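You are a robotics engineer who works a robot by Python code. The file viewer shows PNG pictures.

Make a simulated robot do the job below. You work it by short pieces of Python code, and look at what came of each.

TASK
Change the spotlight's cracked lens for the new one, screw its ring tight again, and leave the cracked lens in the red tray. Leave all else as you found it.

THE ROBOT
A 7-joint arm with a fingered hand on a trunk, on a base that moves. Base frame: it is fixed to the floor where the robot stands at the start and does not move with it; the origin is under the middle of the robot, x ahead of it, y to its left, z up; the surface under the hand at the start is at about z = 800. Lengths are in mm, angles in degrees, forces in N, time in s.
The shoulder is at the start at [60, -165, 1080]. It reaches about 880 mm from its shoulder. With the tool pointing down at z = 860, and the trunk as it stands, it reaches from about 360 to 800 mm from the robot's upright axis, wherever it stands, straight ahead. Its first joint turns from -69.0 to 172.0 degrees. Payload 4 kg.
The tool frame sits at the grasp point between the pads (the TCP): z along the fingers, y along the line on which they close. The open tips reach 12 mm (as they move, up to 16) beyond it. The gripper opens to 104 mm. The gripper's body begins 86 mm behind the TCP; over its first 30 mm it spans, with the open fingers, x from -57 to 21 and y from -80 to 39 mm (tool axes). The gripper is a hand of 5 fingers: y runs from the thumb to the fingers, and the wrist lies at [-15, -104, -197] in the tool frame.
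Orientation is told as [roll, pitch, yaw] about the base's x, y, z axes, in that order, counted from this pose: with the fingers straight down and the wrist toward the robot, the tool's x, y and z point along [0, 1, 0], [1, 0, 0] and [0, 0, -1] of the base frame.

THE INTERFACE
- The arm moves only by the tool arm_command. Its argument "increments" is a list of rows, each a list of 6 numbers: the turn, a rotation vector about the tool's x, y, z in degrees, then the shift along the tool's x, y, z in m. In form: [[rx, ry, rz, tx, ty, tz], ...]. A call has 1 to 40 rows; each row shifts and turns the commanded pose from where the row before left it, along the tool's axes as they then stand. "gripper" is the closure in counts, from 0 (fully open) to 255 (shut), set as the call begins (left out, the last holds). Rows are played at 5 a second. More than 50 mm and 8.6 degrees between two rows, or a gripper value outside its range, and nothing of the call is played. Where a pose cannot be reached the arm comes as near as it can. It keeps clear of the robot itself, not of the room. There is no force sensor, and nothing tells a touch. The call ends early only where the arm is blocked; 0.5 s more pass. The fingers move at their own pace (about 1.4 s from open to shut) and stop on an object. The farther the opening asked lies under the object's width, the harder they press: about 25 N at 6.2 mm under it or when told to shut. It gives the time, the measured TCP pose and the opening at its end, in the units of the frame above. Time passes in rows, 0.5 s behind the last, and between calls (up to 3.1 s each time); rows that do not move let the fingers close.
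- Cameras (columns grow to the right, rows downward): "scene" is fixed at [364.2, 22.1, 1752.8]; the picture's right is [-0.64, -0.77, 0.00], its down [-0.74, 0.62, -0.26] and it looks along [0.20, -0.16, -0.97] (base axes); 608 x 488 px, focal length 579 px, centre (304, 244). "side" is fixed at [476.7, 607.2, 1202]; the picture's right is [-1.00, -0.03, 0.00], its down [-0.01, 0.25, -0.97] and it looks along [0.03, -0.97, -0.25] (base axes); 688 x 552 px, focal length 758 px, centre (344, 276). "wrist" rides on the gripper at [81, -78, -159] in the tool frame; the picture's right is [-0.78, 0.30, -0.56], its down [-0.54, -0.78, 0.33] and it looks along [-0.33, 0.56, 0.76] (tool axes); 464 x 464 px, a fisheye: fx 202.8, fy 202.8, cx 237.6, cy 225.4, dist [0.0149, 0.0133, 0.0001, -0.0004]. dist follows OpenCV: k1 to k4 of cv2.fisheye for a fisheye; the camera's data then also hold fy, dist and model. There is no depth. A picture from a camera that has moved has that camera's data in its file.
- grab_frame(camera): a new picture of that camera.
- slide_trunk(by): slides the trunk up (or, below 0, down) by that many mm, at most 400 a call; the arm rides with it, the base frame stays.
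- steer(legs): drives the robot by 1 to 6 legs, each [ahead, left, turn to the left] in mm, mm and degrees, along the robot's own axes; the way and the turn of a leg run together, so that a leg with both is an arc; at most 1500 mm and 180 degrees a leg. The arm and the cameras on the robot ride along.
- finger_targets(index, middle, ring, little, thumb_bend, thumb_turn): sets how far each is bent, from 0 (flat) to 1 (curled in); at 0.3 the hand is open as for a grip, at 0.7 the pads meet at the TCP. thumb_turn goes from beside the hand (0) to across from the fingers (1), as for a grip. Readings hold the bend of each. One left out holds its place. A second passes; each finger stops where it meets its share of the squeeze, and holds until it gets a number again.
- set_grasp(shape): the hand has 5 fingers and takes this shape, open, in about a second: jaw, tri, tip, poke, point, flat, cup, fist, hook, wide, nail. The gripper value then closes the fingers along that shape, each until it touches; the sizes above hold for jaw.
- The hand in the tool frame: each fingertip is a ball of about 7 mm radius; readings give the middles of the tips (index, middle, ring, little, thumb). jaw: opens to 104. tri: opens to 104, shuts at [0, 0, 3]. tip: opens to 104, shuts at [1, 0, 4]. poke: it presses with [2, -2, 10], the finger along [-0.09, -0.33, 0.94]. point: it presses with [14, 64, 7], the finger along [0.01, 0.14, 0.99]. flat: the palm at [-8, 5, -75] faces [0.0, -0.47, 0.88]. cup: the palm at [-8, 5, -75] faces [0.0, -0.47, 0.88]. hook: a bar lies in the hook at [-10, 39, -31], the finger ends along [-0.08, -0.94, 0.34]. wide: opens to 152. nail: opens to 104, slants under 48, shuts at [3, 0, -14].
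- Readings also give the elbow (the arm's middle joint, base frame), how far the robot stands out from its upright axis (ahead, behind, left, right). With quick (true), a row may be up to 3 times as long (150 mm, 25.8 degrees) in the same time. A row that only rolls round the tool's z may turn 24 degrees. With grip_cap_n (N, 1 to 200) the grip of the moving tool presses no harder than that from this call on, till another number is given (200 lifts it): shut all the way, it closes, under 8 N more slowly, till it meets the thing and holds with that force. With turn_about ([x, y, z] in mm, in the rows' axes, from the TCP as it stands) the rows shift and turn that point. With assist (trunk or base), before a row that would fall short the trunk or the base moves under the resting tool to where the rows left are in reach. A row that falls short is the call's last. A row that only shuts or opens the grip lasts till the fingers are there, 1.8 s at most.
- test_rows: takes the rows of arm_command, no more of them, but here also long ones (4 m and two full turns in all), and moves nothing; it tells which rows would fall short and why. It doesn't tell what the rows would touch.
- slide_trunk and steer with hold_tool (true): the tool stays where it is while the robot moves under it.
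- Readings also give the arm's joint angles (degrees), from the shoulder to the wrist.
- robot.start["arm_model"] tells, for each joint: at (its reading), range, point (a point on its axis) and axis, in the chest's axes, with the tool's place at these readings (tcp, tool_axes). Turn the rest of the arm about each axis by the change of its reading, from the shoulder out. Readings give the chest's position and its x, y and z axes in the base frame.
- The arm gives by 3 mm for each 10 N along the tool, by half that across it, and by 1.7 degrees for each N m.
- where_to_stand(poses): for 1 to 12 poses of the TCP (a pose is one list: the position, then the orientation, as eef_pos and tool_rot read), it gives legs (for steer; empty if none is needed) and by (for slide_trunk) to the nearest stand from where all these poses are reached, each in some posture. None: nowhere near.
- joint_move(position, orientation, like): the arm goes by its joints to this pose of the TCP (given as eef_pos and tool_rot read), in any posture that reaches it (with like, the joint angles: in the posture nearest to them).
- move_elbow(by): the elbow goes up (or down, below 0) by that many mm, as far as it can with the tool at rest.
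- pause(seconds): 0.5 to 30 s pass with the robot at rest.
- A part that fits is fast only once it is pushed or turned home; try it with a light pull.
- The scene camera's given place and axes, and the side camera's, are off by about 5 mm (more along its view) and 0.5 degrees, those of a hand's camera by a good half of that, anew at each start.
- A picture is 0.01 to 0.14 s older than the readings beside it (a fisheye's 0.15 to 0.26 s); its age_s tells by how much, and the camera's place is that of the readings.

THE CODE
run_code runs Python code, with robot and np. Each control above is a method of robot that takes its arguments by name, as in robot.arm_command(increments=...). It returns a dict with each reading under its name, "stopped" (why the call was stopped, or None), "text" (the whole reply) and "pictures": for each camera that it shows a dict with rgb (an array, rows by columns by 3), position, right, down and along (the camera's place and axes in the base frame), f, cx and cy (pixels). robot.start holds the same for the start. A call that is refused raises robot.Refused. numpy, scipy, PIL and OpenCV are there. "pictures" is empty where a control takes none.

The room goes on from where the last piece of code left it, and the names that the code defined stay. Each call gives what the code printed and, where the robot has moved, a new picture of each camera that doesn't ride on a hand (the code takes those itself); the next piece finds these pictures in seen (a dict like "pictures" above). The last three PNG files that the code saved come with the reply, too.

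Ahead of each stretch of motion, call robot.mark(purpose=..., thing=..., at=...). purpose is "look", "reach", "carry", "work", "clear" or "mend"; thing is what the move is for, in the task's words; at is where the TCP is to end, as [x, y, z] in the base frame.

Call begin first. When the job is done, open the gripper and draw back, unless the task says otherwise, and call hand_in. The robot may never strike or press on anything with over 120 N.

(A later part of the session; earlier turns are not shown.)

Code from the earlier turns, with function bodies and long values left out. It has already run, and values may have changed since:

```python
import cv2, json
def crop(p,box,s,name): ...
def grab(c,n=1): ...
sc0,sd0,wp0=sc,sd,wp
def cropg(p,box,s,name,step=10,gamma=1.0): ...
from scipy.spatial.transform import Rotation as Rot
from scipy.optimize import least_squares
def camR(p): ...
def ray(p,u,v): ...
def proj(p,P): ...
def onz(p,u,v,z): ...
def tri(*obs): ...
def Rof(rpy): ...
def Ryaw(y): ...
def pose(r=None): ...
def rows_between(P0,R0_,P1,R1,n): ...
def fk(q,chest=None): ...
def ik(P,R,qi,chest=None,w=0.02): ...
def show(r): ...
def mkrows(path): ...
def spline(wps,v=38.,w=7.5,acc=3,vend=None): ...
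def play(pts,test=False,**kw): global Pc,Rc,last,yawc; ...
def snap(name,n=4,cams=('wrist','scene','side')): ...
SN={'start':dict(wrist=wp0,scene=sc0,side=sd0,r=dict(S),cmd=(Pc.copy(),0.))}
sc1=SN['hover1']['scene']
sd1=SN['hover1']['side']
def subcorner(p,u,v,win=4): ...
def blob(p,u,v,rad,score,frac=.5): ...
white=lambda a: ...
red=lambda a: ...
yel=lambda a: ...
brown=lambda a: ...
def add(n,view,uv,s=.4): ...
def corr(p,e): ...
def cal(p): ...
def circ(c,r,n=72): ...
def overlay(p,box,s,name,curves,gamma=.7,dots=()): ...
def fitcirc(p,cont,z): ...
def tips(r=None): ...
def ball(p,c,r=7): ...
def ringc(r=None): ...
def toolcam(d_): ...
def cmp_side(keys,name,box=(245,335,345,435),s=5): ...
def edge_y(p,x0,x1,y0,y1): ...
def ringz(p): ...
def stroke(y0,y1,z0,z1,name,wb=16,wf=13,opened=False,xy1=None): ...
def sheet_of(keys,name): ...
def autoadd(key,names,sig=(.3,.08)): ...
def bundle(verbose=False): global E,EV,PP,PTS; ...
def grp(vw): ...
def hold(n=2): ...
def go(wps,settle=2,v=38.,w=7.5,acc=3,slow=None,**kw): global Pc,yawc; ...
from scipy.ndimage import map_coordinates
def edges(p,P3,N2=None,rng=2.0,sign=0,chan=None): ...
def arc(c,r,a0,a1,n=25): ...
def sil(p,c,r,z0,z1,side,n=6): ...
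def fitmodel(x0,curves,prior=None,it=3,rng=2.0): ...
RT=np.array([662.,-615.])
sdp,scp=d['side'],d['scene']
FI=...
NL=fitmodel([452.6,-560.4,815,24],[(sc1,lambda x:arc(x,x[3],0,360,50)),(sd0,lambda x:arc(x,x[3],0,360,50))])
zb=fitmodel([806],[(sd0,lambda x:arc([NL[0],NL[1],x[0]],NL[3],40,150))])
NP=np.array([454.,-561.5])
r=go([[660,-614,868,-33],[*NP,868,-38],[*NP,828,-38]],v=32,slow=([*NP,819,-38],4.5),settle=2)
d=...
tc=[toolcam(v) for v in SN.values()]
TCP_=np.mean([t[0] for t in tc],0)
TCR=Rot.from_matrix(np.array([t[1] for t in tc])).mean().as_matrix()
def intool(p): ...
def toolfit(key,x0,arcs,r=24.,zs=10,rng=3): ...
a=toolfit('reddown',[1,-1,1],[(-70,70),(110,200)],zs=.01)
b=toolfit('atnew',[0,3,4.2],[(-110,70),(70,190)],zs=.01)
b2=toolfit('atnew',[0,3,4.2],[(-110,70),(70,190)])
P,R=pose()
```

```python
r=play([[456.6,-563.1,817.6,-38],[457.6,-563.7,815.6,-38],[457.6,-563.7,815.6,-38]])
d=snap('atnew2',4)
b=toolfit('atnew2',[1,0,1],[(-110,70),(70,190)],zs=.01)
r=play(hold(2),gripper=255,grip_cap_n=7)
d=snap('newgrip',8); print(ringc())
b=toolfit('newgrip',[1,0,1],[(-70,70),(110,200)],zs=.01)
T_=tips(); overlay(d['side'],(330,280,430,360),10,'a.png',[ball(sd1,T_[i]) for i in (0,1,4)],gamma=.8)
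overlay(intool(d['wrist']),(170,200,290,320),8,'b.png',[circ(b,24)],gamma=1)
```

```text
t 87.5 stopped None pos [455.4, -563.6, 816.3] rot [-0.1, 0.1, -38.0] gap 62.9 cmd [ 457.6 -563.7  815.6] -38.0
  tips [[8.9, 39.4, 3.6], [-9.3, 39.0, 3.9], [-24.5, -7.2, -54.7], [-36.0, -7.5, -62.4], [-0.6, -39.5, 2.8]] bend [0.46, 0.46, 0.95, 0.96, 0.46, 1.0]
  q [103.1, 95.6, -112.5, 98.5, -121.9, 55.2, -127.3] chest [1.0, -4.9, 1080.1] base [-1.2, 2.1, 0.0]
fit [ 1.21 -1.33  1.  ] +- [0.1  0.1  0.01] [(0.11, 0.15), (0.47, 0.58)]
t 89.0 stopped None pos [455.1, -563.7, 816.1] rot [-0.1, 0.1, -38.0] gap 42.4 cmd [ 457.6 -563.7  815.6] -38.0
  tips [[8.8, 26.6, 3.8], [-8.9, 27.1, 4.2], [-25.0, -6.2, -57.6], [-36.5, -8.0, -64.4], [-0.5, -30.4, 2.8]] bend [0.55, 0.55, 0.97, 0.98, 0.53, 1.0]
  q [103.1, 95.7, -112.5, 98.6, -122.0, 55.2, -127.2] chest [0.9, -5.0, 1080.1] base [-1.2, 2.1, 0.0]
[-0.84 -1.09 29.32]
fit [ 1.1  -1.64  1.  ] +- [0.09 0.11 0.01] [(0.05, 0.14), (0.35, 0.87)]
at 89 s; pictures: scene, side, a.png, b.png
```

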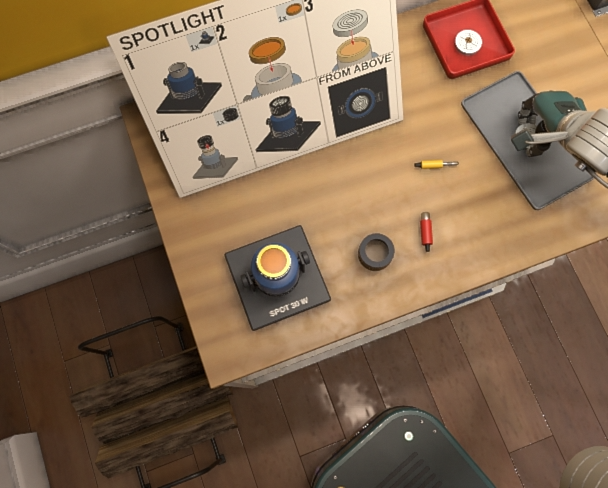

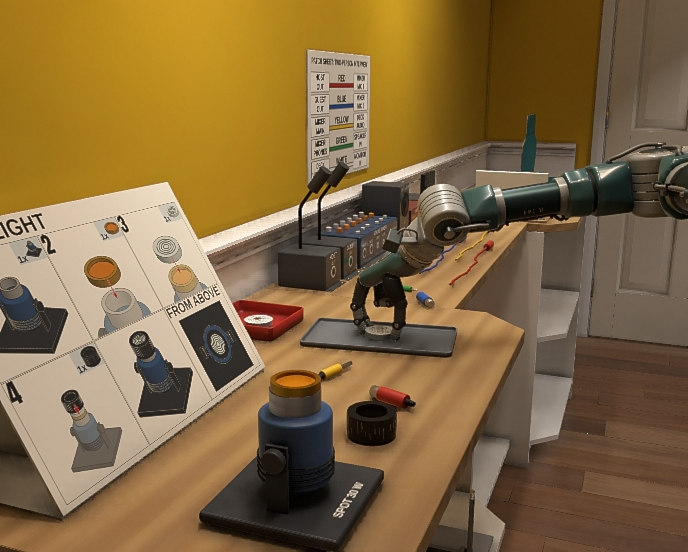

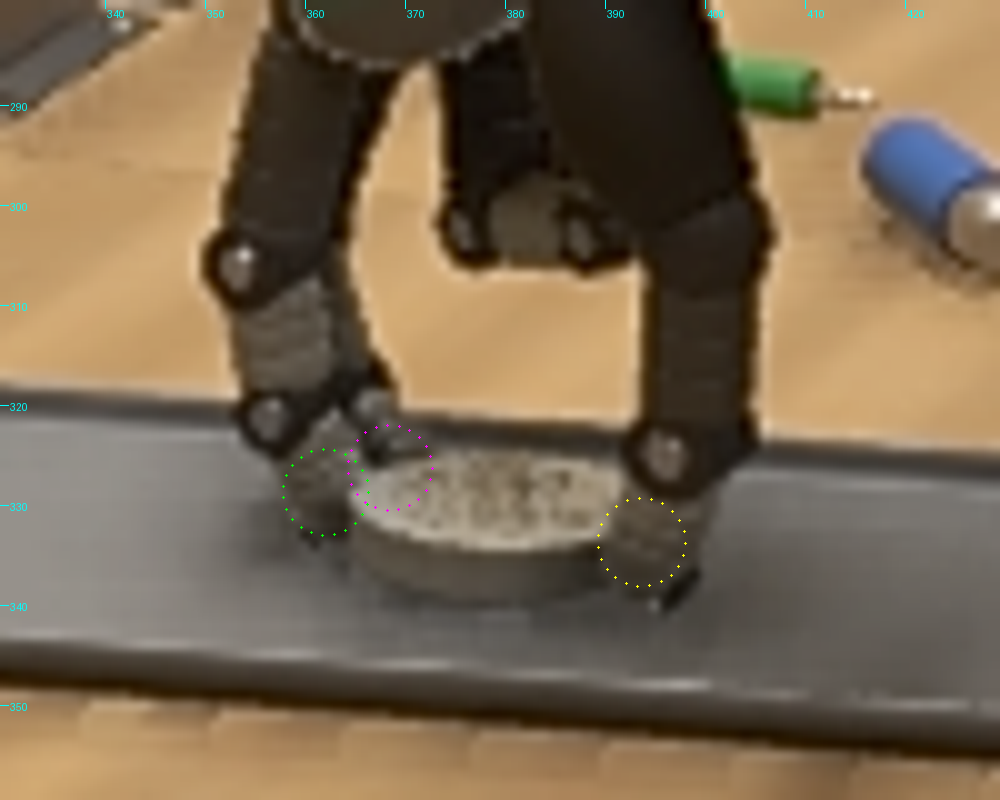

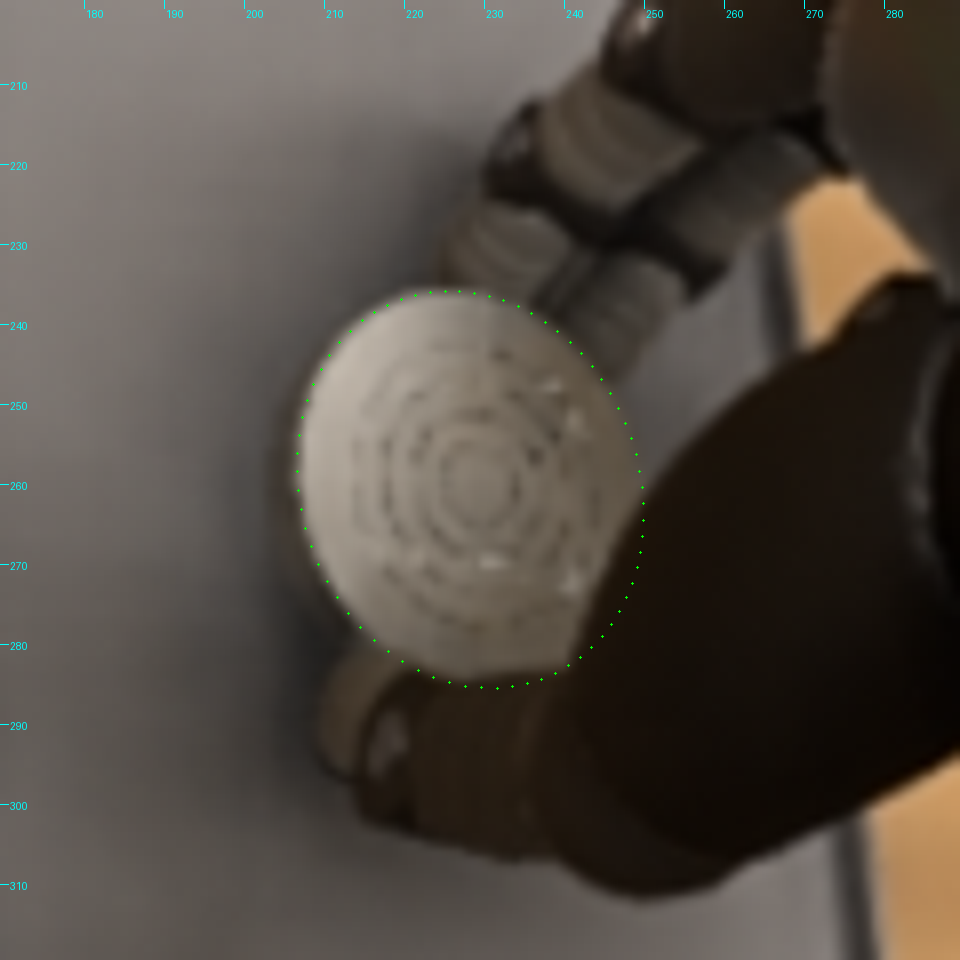

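```python
robot.mark(purpose='carry',thing="the new lens onto the filter",at=[544,-63,941])
r=play([[457.6,-563.7,z,-38] for z in (818,823,831,841)])
d=snap('newlift',2); b=toolfit('newlift',[1,-1.5,1],[(-70,70),(110,200)],zs=.01)
if r['finger_gap']>37 and np.linalg.norm(b[:2]-[1.1,-1.6])<2:
    HP=np.array([545.7,-63.5])
    r=go([[470,-500,900,-32],[530,-160,985,-5],[*HP,985,0],[*HP,958,0]],v=34,slow=([*HP,948,0],5),settle=2)
    d=snap('newhover',10); b=toolfit('newhover',[1,-1.5,1],[(-70,70),(110,200)],zs=.01)
cropg(d['side'],(245,335,345,425),10,'a.png',gamma=.8)
cropg(d['wrist'],(160,210,270,310),9,'b.png',gamma=.8)
```

```text
t 90.3 stopped None pos [455.2, -563.9, 842.4] rot [-0.1, 0.1, -38.0] gap 40.4 cmd [ 457.6 -563.7  841. ] -38.0
  tips [[8.7, 25.2, 3.8], [-8.6, 26.8, 4.3], [-25.0, -5.8, -65.5], [-37.5, -5.4, -71.4], [-0.8, -31.3, 2.9]] bend [0.55, 0.55, 1.0, 1.0, 0.54, 1.0]
  q [104.2, 96.4, -109.1, 99.3, -120.2, 59.1, -129.9] chest [0.9, -5.0, 1080.1] base [-1.2, 2.1, 0.0]
fit [ 0.99 -1.1   1.  ] +- [0.09 0.11 0.01] [(0.05, 0.22), (0.39, 0.87)]
t 95.1 stopped None pos [544.2, -61.6, 949.7] rot [0.1, 0.2, 0.0] gap 40.4 cmd [545.7 -63.5 948. ] 0.0
  tips [[8.7, 25.2, 3.8], [-8.6, 26.8, 4.3], [-25.0, -4.6, -66.1], [-37.5, -5.4, -71.4], [0.9, -30.6, 3.1]] bend [0.55, 0.55, 1.0, 1.0, 0.54, 1.0]
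  q [108.7, 40.8, -100.6, 114.1, -112.4, 75.7, -102.6] chest [3.2, -1.9, 1081.8] base [-1.2, 2.1, 0.0]
fit [ 1.2  -1.05  1.  ] +- [0.12 0.15 0.01] [(0.17, 0.61), (0.62, 0.83)]
at 95 s; pictures: scene, side, a.png, b.png
```

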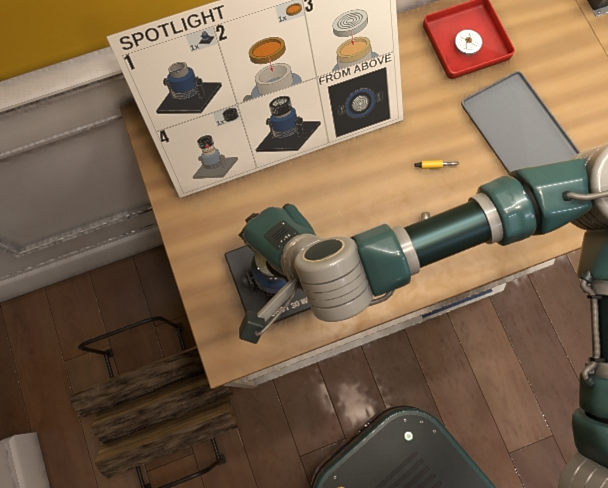

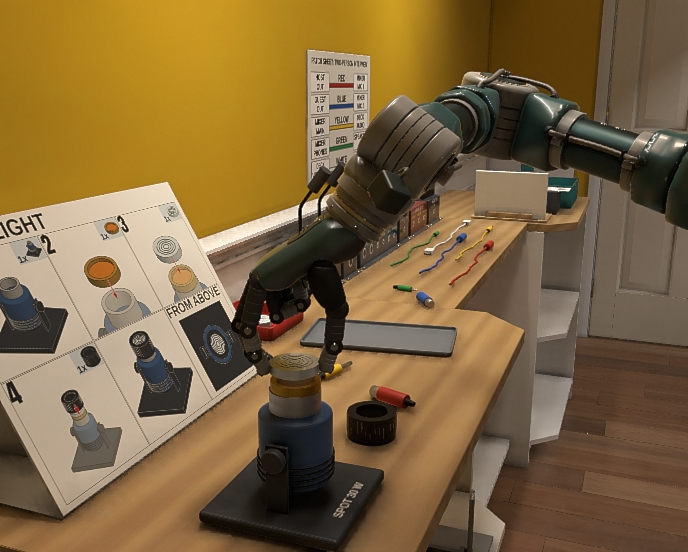

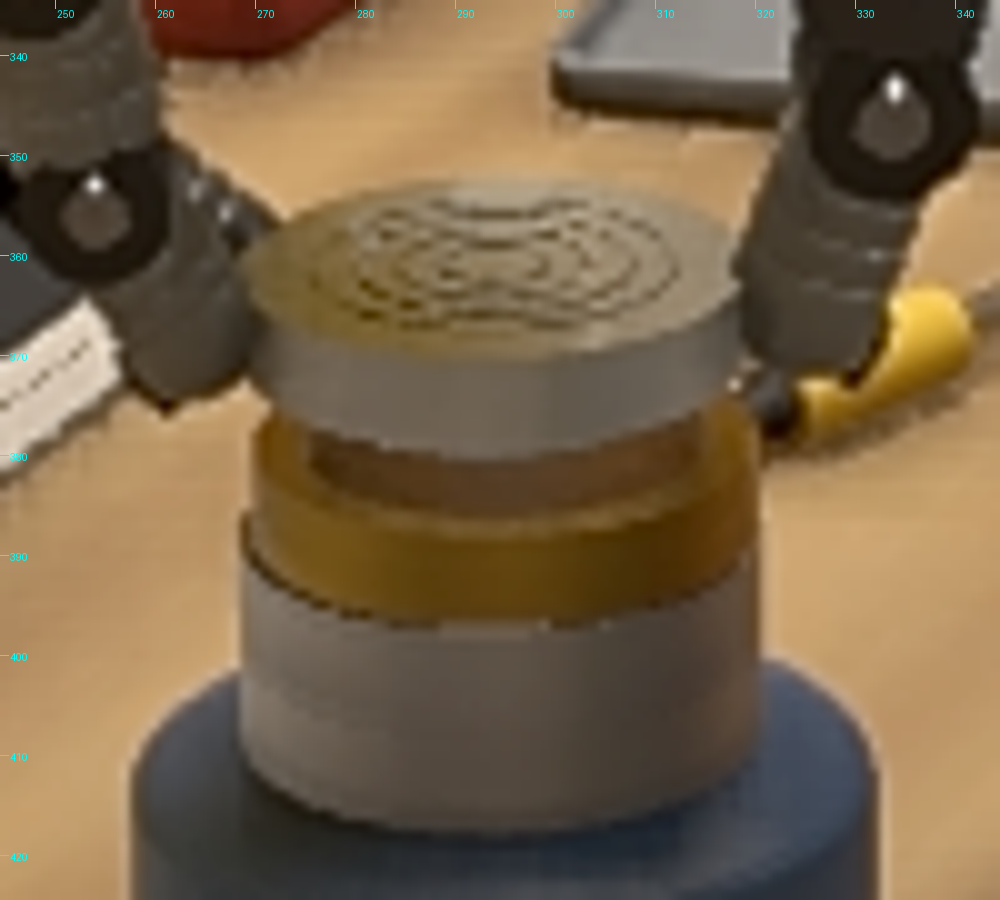

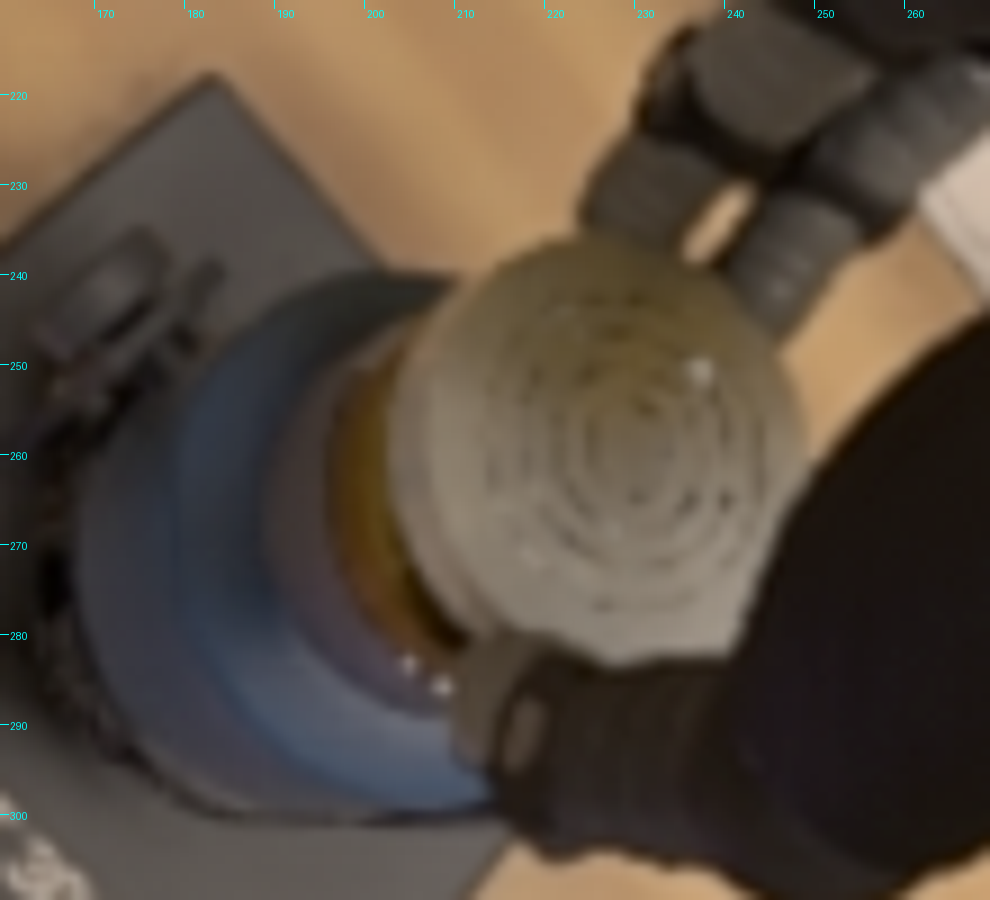

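```python
AXC=np.array([542.5,-62.2])
PLC=np.array([[629.9,-18.4],[499.4,24.3],[456.5,-105.5],[587,-148.3]])
def rays(p,uv):
    x=(uv[:,0]-p['cx'])/p['f']; y=(uv[:,1]-p['cy'])/p['f']; rd=np.hypot(x,y)+1e-9; k=p['dist']; th=rd.copy()
    for i in range(10): th=rd/(1+k[0]*th**2+k[1]*th**4+k[2]*th**6+k[3]*th**8)
    return np.c_[x/rd*np.sin(th),y/rd*np.sin(th),np.cos(th)]@camR(p)
def cast(q,uv,ztop=940,rtop=25):
    D=rays(q,uv); o=q['position']; T=np.full(len(D),np.inf); lab=np.zeros(len(D),int)
    def put(t,ok,l):
        m=ok&(t>0)&(t<T); T[m]=t[m]; lab[m]=l
    def plane(z): t=(z-o[2])/D[:,2]; return t,o+t[:,None]*D
    def cyl(c,r,z0,z1,l):
        oc=o[:2]-c; a=(D[:,:2]**2).sum(1); b=D[:,:2]@oc; dis=b*b-a*(oc@oc-r*r); t=(-b-np.sqrt(np.abs(dis)))/a; z=o[2]+t*D[:,2]
        put(t,(dis>0)&(z>z0)&(z<z1),l); t,X=plane(z1); put(t,np.linalg.norm(X[:,:2]-c,axis=1)<r,l)
    t,X=plane(800.5); s=(X[:,:2]-AXC)@np.array([[.943,-.333],[.333,.943]]).T
    put(t,(s[:,0]>-110)&(s[:,0]<180)&(s[:,1]<135)&(s[:,1]>-350),1)
    t,X=plane(812); s=(X[:,:2]-AXC)@np.array([[.95,-.312],[.312,.95]]).T; put(t,np.abs(s).max(1)<72,2)
    cyl(AXC,38,830,860,3); cyl(AXC,36.5,860,899,3); cyl(AXC,25,899,921,4); cyl(AXC,rtop+3,921,ztop+3,-1)
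    for sg in (1,-1): cyl(AXC+sg*46*np.array([.312,.95]),15,812,882,-1)
    return o+T[:,None]*D,lab
HM=np.zeros((464,464),np.uint8)
cv2.fillPoly(HM,[np.array([[218,236],[222,205],[250,188],[285,175],[320,180],[464,230],[464,464],[330,464],[300,330],[196,330],[196,285],[215,272]])],1)
def feat(p):
    a=np.log(p['rgb'].astype(np.float32)+12)
    return cv2.GaussianBlur(a,(0,0),.9)-cv2.GaussianBlur(a,(0,0),3.5)
def register(ref,qref,new,ztop=950,rtop=25,show=None):
    vv,uu=np.mgrid[10:454,10:454]; uv=np.c_[uu.ravel(),vv.ravel()].astype(float)
    X,lab=cast(qref,uv,ztop,rtop); m=np.zeros((464,464),np.uint8); m[10:454,10:454]=(lab>0).reshape(444,444)
    m[HM>0]=0; yy,xx=np.mgrid[:464,:464]; m[np.hypot(xx-237,yy-225)>215]=0; m=cv2.erode(m,np.ones((5,5),np.uint8))
    Fr,Fn=feat(ref),feat(new); g=np.sqrt((np.gradient(Fr,axis=0)**2+np.gradient(Fr,axis=1)**2).sum(2))
    sel=((m>0)&(g>.02))[10:454,10:454].ravel(); X=X[sel]; I=Fr[10:454,10:454].reshape(-1,3)[sel]
    wt=np.where(lab[sel]>=3,2.,1.)[:,None]
    q0_=cal(new)
    def f(e):
        w=proj(corr(q0_,e),X); J=np.array([map_coordinates(Fn[...,c],[w[:,1],w[:,0]],order=1,mode='nearest') for c in range(3)]).T
        return np.r_[((J-I)*wt/.1).ravel(),e/[2,2,2,.3,.3,.3]]
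    s=least_squares(f,np.zeros(6),loss='soft_l1',f_scale=.3,diff_step=None,x_scale=[1,1,1,.2,.2,.2])
    print('reg',s.x,'n',sel.sum(),'rms',np.std(s.fun[:-6]).round(3))
    if show:
        a=ref['rgb'].copy(); mm=np.zeros((464,464),bool); mm[10:454,10:454]=sel.reshape(444,444); a[mm]=(a[mm]*.5+[0,120,0]).astype(np.uint8); cropg(a,(0,0,464,464),2,show,step=50)
    return corr(q0_,s.x)
# reference: the view with the old lens at its known place
ref=SN['atlens']['wrist']; OL=np.array([541.8,-63.2,940.]); pt=intool(ref)
qr=cal(ref); e=np.zeros(6)
for it in range(3):
    qq=corr(qr,e); tmp=dict(ref); 
    cur=[arc(OL,24,-100,10),arc(OL,24,10,170)]
    def cal_id(p): return p
    _cal=cal; cal=cal_id
    M=[edges(qq,c,rng=2 if it==0 else 1.2) for c in cur]
    cal=_cal
    s=least_squares(lambda e:np.r_[np.concatenate([((proj(corr(qr,e),c)-m[0])*m[1]).sum(1)/.3 for c,m in zip(cur,M)]),e/[1,1,.7,.15,.15,.15]],e,loss='cauchy'); e=s.x
print('ref corr',e); QREF=corr(qr,e); QREF['done']=True
_cal0=cal
def cal(p): return p if p.get('done') else _cal0(p)
overlay(QREF,(160,210,270,310),9,'a.png',[circ(OL,24),arc([*AXC,922],25,60,210),arc([*AXC,901.5],25,60,210),circ([*AXC,897],36)],gamma=.8)
qn=register(ref,QREF,SN['newhover']['wrist'],show='c.png'); qn['done']=True
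def lensfit(qn,sdp,x0):
    cur=[(qn,lambda x:arc(x,24,-75,-30,10)),(qn,lambda x:arc(x,24,40,75,10)),(qn,lambda x:arc(x-[0,0,9],24,70,150,20)),(qn,lambda x:arc(x,24,215,260,10)),
         (sdp,lambda x:arc(x,24,215,325)),(sdp,lambda x:arc(x,24,25,155)),(sdp,lambda x:arc(x-[0,0,9],24,20,160))]
    return fitmodel(x0,cur),cur
x,cur=lensfit(qn,SN['newhover']['side'],[543,-61.5,948])
overlay(qn,(160,210,270,310),9,'b.png',[c[1](x) for c in cur[:4]]+[arc([*AXC,922],25,60,210),arc([*AXC,901.5],25,60,210)],gamma=.8)
```

```text
ref corr [-0.78 -0.42 -2.35 -0.03  0.05 -0.02]
reg [-0.05 -1.25 -4.61 -0.16  0.    0.18] n 8284 rms 0.554
fit [542.59 -61.55 948.81] +- [0.13 0.1  0.08] [(0.54, 0.57), (0.07, 0.21), (-0.09, 0.21), (-1.32, 0.48), (-0.0, 0.15), (-0.04, 0.23), (0.19, 0.44)]
at 95 s; pictures: a.png, c.png, b.png
```

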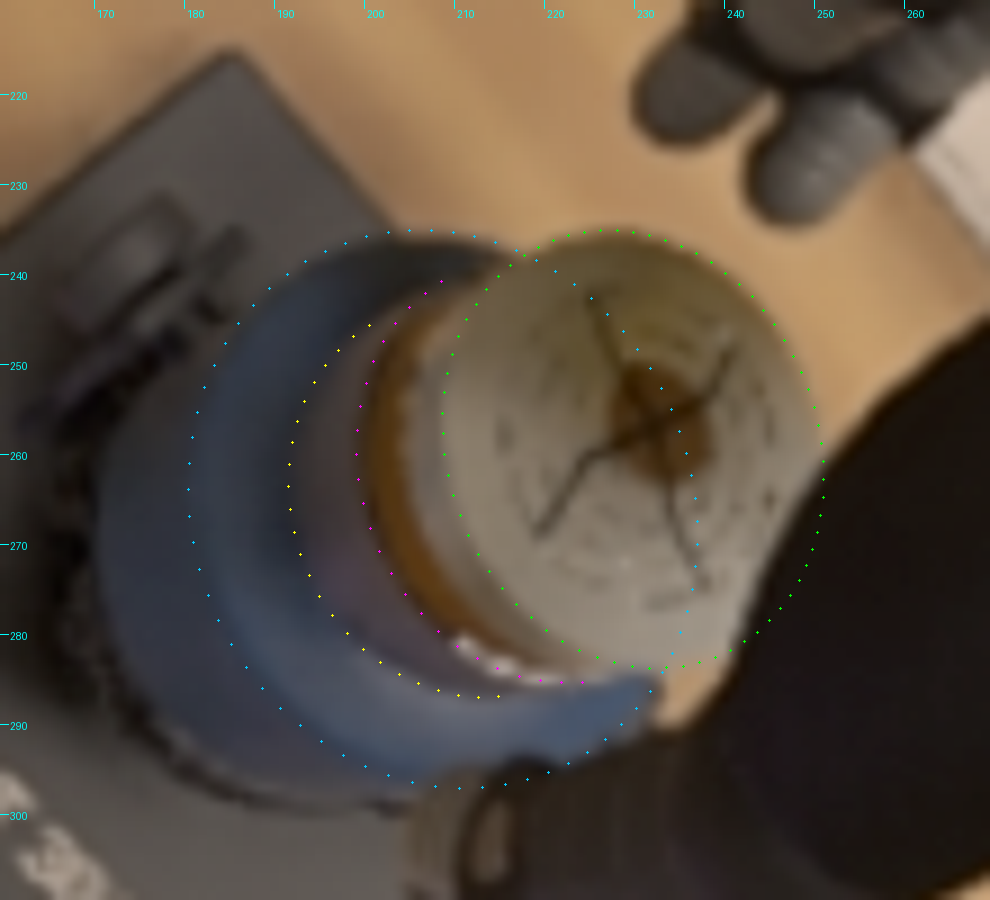

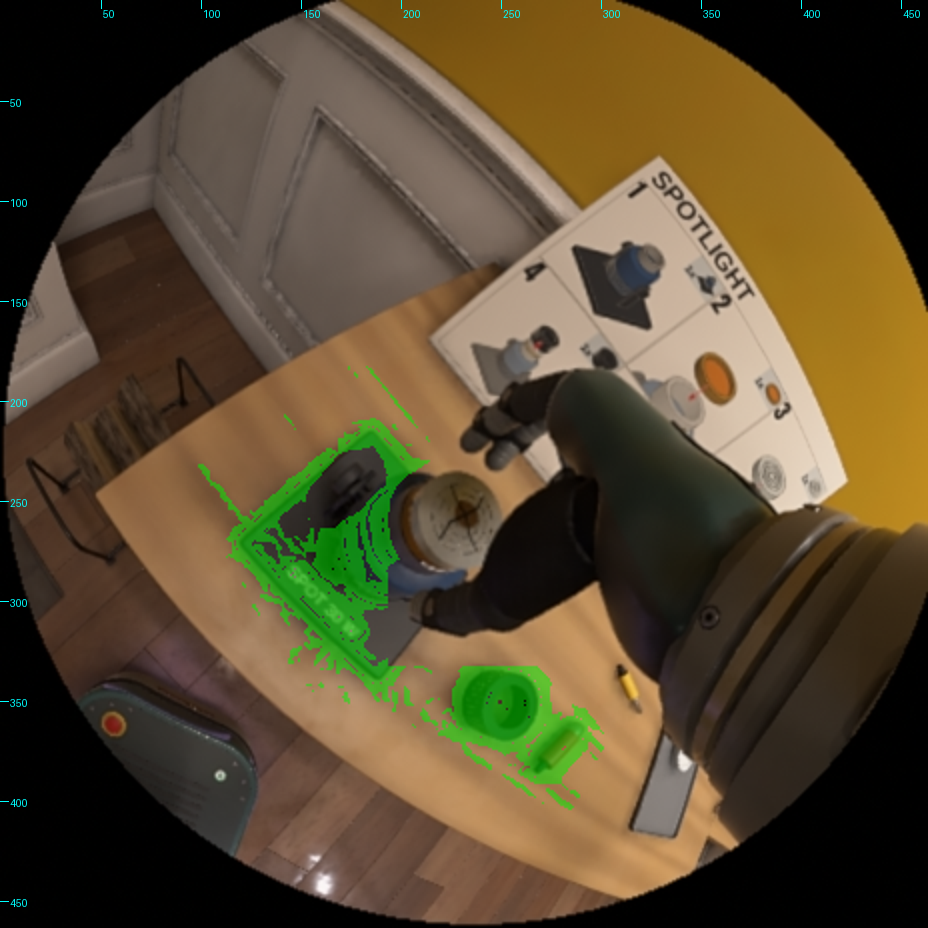

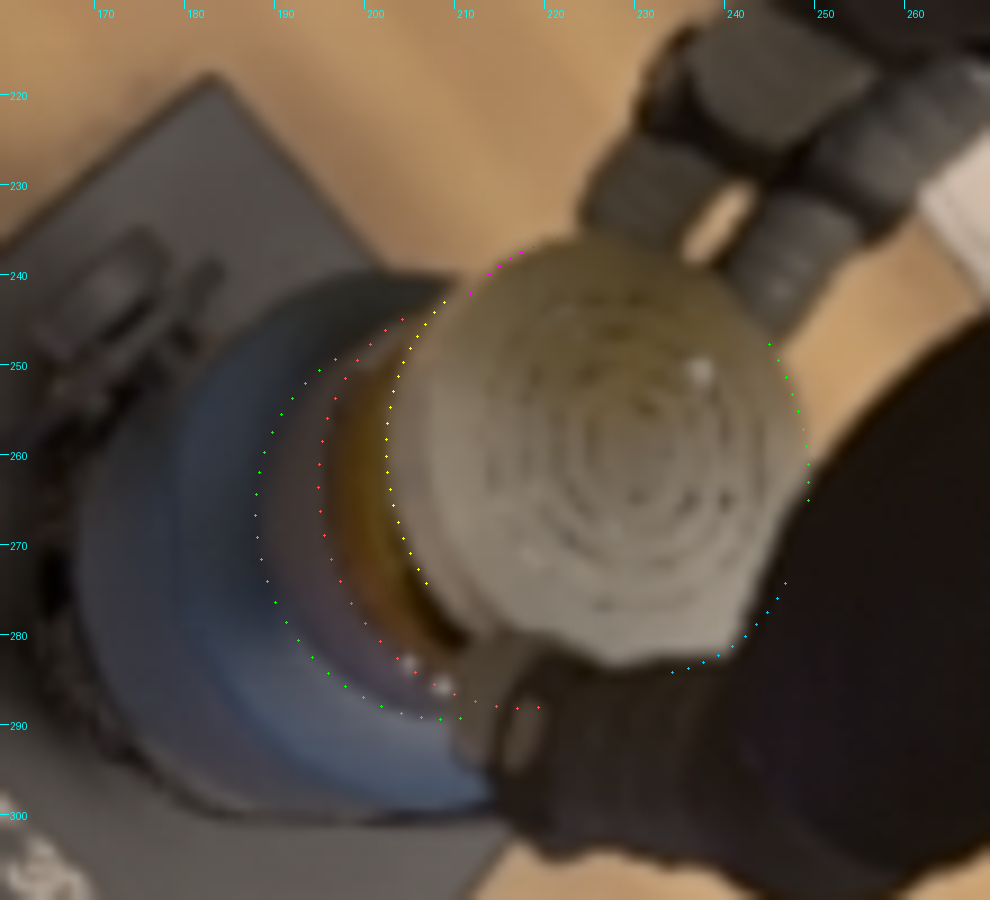

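```python
HP=np.array([545.6,-64.0])
r=play([[*HP,z,0] for z in (945,942,940.4,940.4,940.4)])
d=snap('newlow',10)
qn=register(ref,QREF,d['wrist'],ztop=943); qn['done']=True
def lensfit(qn,sdp,x0):
    cur=[(qn,lambda x:arc(x,24,-65,-35,10)),(qn,lambda x:arc(x,24,40,75,10)),(qn,lambda x:arc(x-[0,0,9],24,70,150,20)),
         (sdp,lambda x:arc(x,24,215,325)),(sdp,lambda x:arc(x,24,25,155)),(sdp,lambda x:arc(x-[0,0,9],24,20,160))]
    return fitmodel(x0,cur),cur
x,cur=lensfit(qn,d['side'],[542.5,-62.2,941.2])
overlay(qn,(160,210,270,310),9,'b.png',[c[1](x) for c in cur[:3]]+[arc([*AXC,922],25,60,210),arc([*AXC,901.5],25,60,210)],gamma=.8)
cropg(d['side'],(245,335,345,425),10,'a.png',gamma=.8)
```

```text
t 96.2 stopped None pos [543.6, -62.9, 941.0] rot [0.1, 0.2, 0.0] gap 40.7 cmd [545.6 -64.  940.4] 0.0
  tips [[8.7, 25.2, 3.8], [-8.6, 26.8, 4.3], [-25.0, -4.6, -66.1], [-37.5, -5.4, -71.4], [-1.0, -29.8, 2.7]] bend [0.55, 0.55, 1.0, 1.0, 0.55, 1.0]
  q [107.9, 41.0, -101.0, 114.6, -113.5, 75.3, -102.0] chest [3.3, -1.9, 1081.8] base [-1.2, 2.1, 0.0]
reg [-0.02 -0.13 -1.58  0.24  0.15  0.25] n 8284 rms 0.435
fit [541.91 -62.62 941.25] +- [0.13 0.14 0.08] [(0.05, 0.54), (0.3, 0.49), (-0.3, 0.39), (0.01, 0.16), (-0.0, 0.28), (0.1, 0.39)]
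at 96 s; pictures: scene, side, b.png, a.png
```

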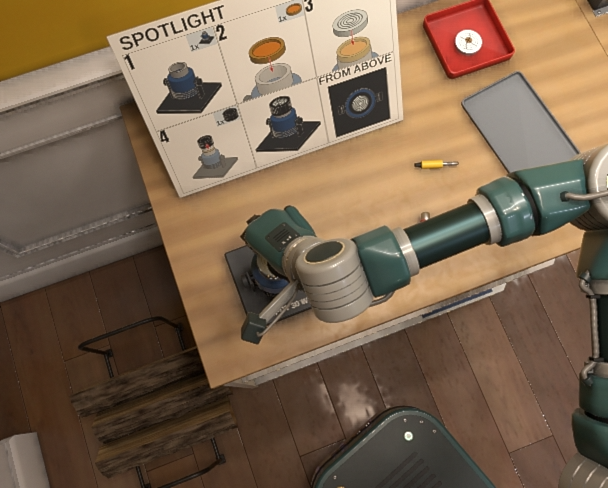

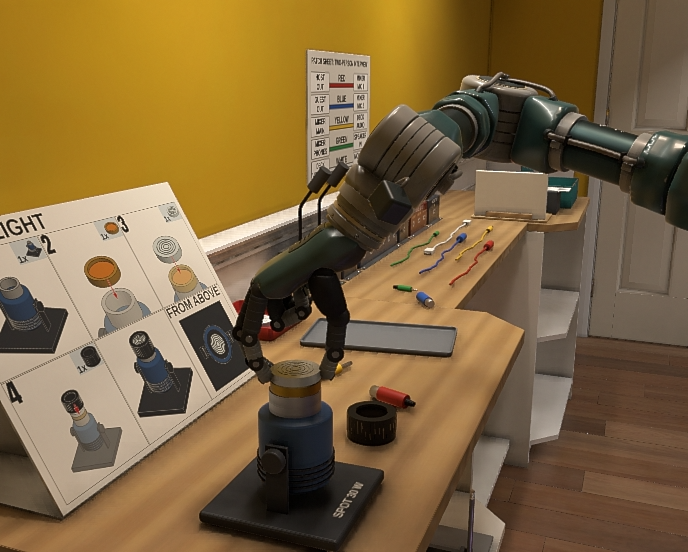

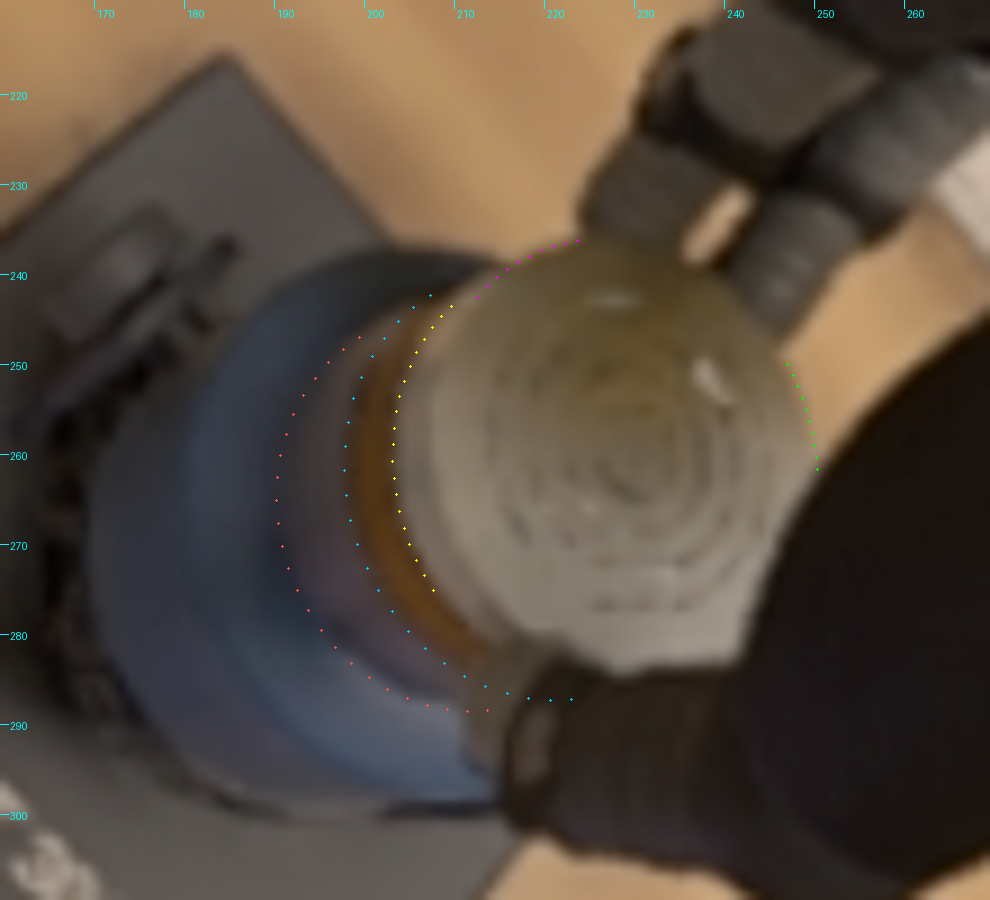

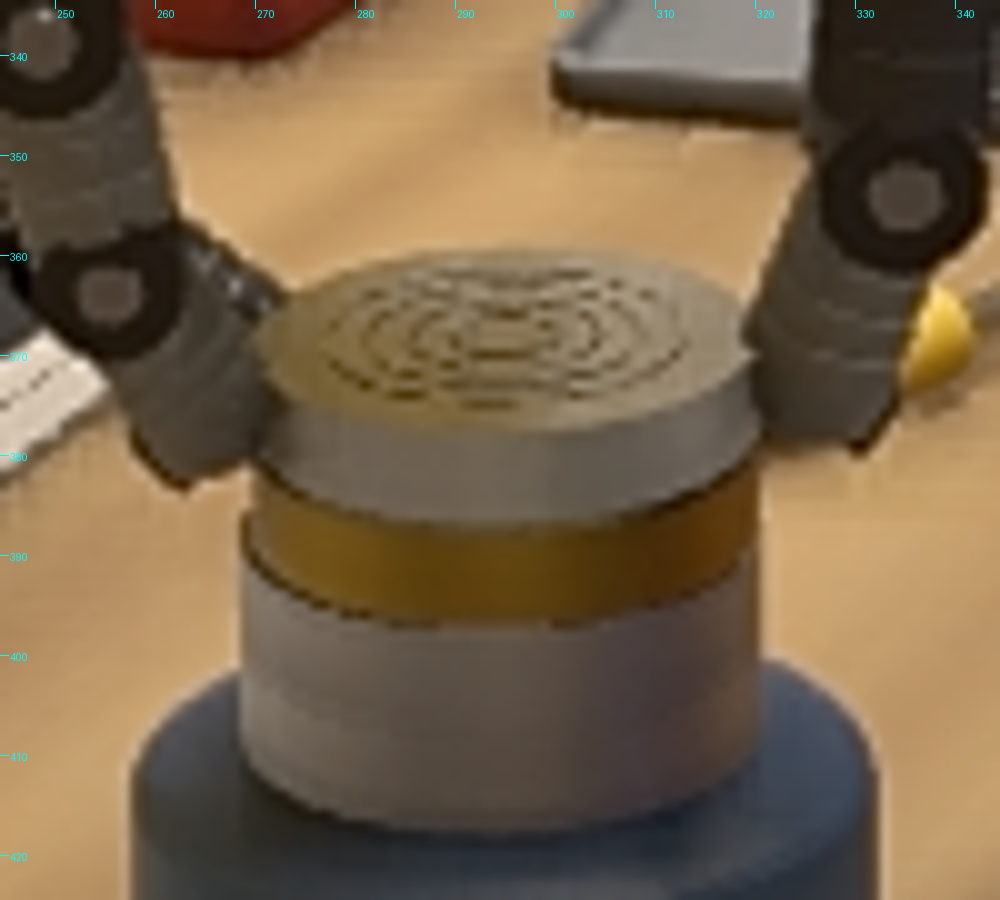

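```python
HP=np.array([546.2,-63.6])
r=play([[*HP,940.0,0],[*HP,938.6,0],[*HP,938.6,0]])
d=snap('newset',10)
qn=register(ref,QREF,d['wrist'],ztop=942); qn['done']=True
x,cur=lensfit(qn,d['side'],[542.5,-62.2,940])
cropg(d['side'],(245,335,345,425),10,'a.png',gamma=.8)
overlay(qn,(160,210,270,310),9,'b.png',[c[1](x) for c in cur[:3]],gamma=.8)
```

```text
t 96.9 stopped None pos [544.0, -63.4, 940.4] rot [0.2, 0.1, 0.0] gap 39.9 cmd [546.2 -63.6 938.6] 0.0
  tips [[8.7, 25.2, 3.8], [-8.6, 26.8, 4.3], [-25.0, -4.6, -66.1], [-37.5, -5.4, -71.4], [-0.5, -30.0, 2.7]] bend [0.55, 0.55, 1.0, 1.0, 0.54, 1.0]
  q [107.7, 40.9, -101.1, 114.4, -113.8, 75.2, -101.9] chest [3.0, -1.9, 1081.9] base [-1.2, 2.1, 0.0]
reg [-0.   -0.84 -2.65 -0.01 -0.06  0.15] n 8284 rms 0.471
fit [542.65 -61.68 940.01] +- [0.11 0.1  0.07] [(0.21, 0.41), (-0.04, 0.62), (0.07, 0.17), (-0.1, 0.42), (-0.02, 0.16), (0.05, 0.29)]
at 97 s; pictures: scene, side, a.png, b.png
```

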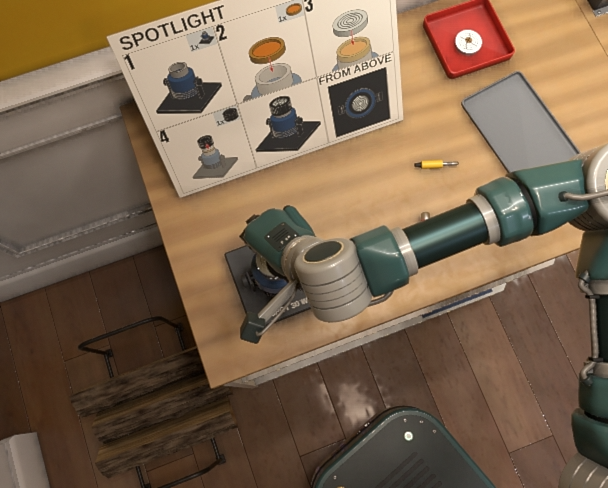

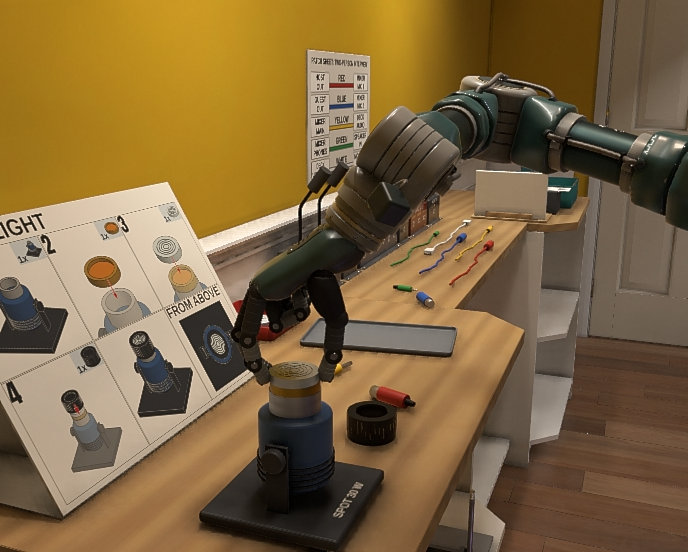

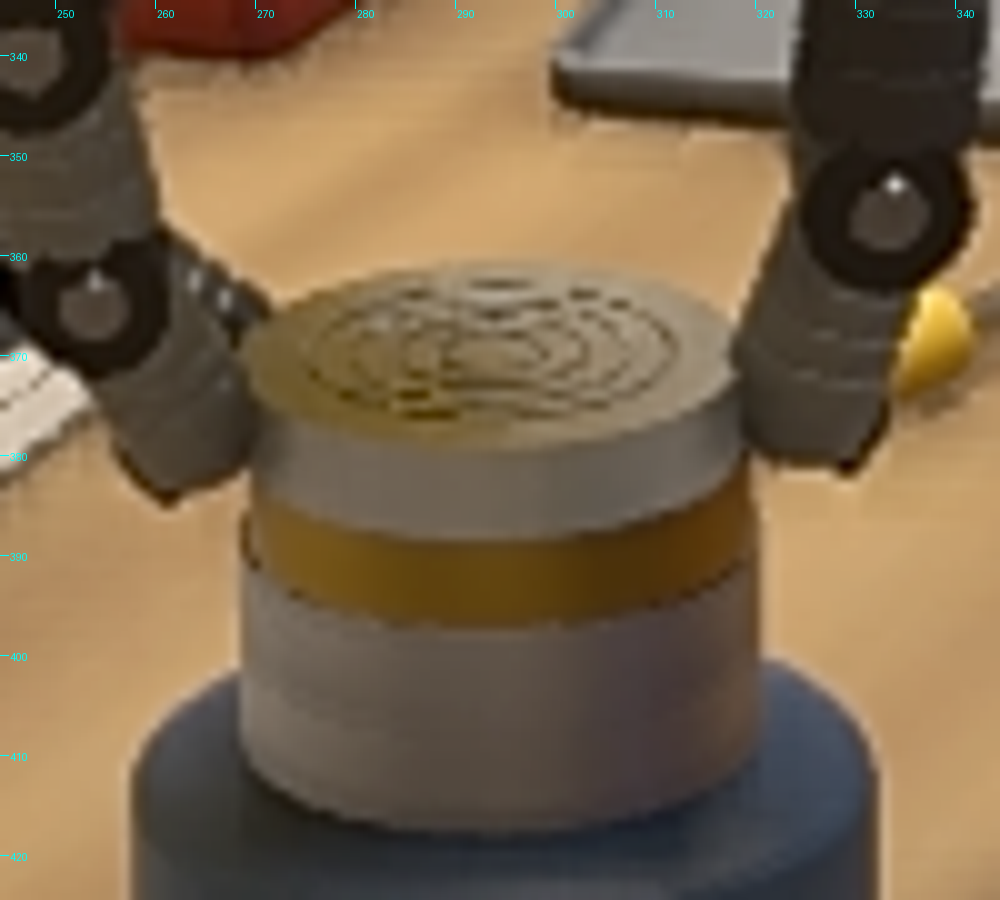

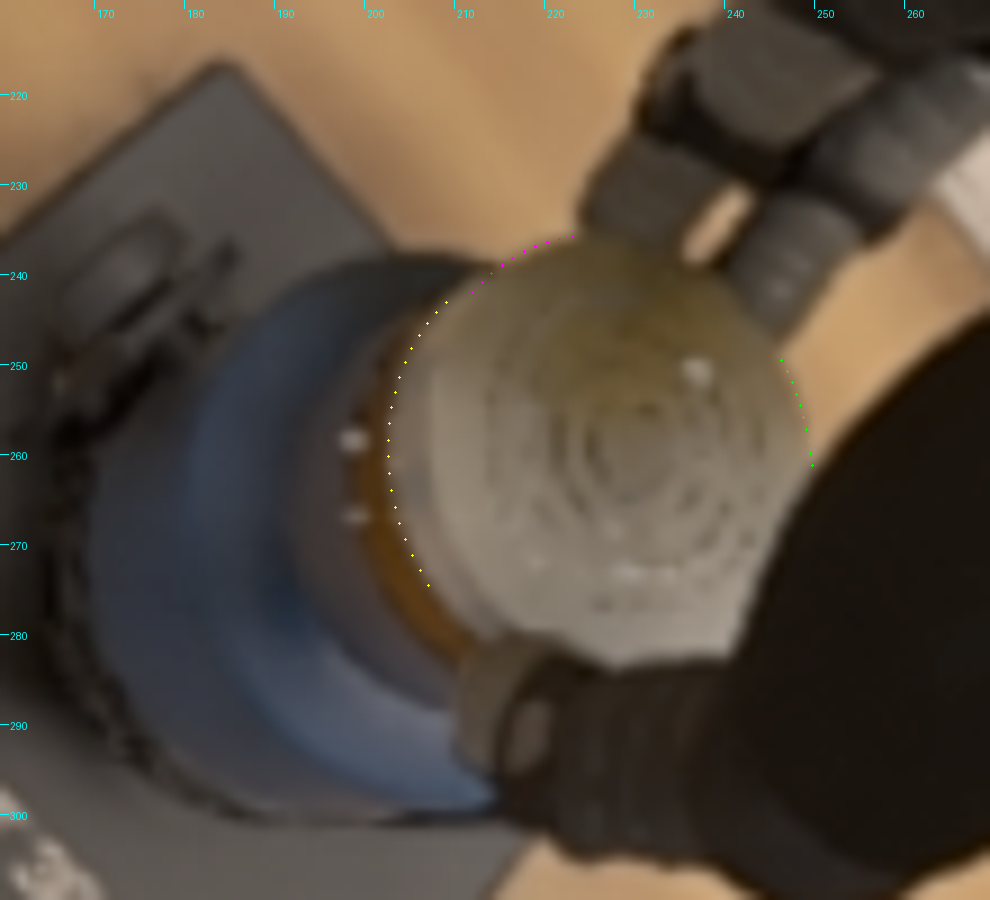

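```python
dd=SN['redopen']; scp,sdp=dd['scene'],dd['side']
RG_=fitmodel([469.5,-215.5,832,29],[(scp,lambda x:arc(x,x[3],-130,40,30)),(sdp,lambda x:arc(x,x[3],280,340,10)),(sdp,lambda x:arc(x-[0,0,31,0],x[3]-.3,30,150)),
    (sdp,lambda x:sil(sdp,x,x[3],x[2]-20,x[2]-4,-1)),(sdp,lambda x:sil(sdp,x,x[3],x[2]-20,x[2]-4,1)),(sdp,lambda x:arc(x,19.4,0,360))])
robot.mark(purpose='clear',thing="the new lens",at=[546,-64,985])
r=play(hold(1),gripper=70)
d=snap('newopen',8)
qn=register(ref,QREF,d['wrist'],ztop=942); qn['done']=True
x,cur=lensfit(qn,d['side'],[542.5,-62.2,940])
if np.linalg.norm(x[:2]-AXC)<1.5:
    robot.mark(purpose='reach',thing="the spotlight's ring",at=[470,-216,822])
    RS2=np.array([471.7,-216.8])
    r=go([[*HP,985,0],[495,-165,985,0],[*RS2,890,0],[*RS2,832,0]],v=30,slow=([*RS2,822,0],5),settle=1)
    d=snap('atring',10); sdp,scp=d['side'],d['scene']
    L2=fitmodel([542.5,-62,940,24],[(scp,lambda x:arc(x,x[3],0,360,50)),(sdp,lambda x:arc(x,x[3],200,340)),(sdp,lambda x:arc(x,x[3],30,160))])
    cropg(scp,(240,230,310,300),13,'c.png',gamma=1)
cropg(d['side'],(245,335,425,455),6,'a.png',gamma=.8)
cropg(d['wrist'],(160,200,290,320),8,'b.png',gamma=.6)
```

```text
fit [ 468.16 -213.65  830.86   29.02] +- [0.12 0.23 0.16 0.11] [(0.05, 0.19), (-0.25, 0.09), (-0.1, 0.1), (-0.04, 0.02), (0.41, 0.18), (-0.21, 0.35)]
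t 98.6 stopped None pos [543.9, -62.6, 938.2] rot [0.1, 0.2, 0.0] gap 77.5 cmd [546.2 -63.6 938.6] 0.0
  tips [[9.1, 44.2, 4.2], [-8.2, 43.8, 3.6], [-24.9, -6.0, -55.7], [-37.6, -7.7, -63.4], [0.4, -45.5, 2.5]] bend [0.41, 0.41, 0.95, 0.97, 0.4, 0.99]
  q [107.6, 40.9, -101.1, 114.4, -113.9, 75.1, -101.9] chest [3.2, -1.9, 1081.8] base [-1.2, 2.1, 0.0]
reg [-0.01 -0.31 -1.28  0.1   0.02  0.27] n 8284 rms 0.631
fit [542.09 -61.23 940.06] +- [0.11 0.09 0.07] [(-0.01, 0.56), (0.03, 0.52), (-0.07, 0.17), (-0.05, 0.29), (0.02, 0.36), (0.03, 0.27)]
t 102.0 stopped None pos [469.2, -216.5, 823.8] rot [0.1, 0.2, 0.0] gap 77.5 cmd [ 471.7 -216.8  822. ] 0.0
  tips [[9.1, 44.2, 4.2], [-8.2, 43.8, 3.6], [-25.2, -7.2, -54.7], [-35.6, -7.8, -62.1], [0.4, -45.5, 2.5]] bend [0.41, 0.41, 0.95, 0.96, 0.4, 0.99]
  q [96.8, 72.4, -109.6, 130.0, -132.1, 62.0, -109.8] chest [1.5, -2.9, 1078.9] base [-1.2, 2.1, 0.0]
fit [542.66 -61.45 939.98  24.3 ] +- [0.12 0.13 0.09 0.08] [(0.04, 0.41), (-0.03, 0.21), (-0.04, 0.34)]
at 102 s; pictures: scene, side, c.png, a.png, b.png
```

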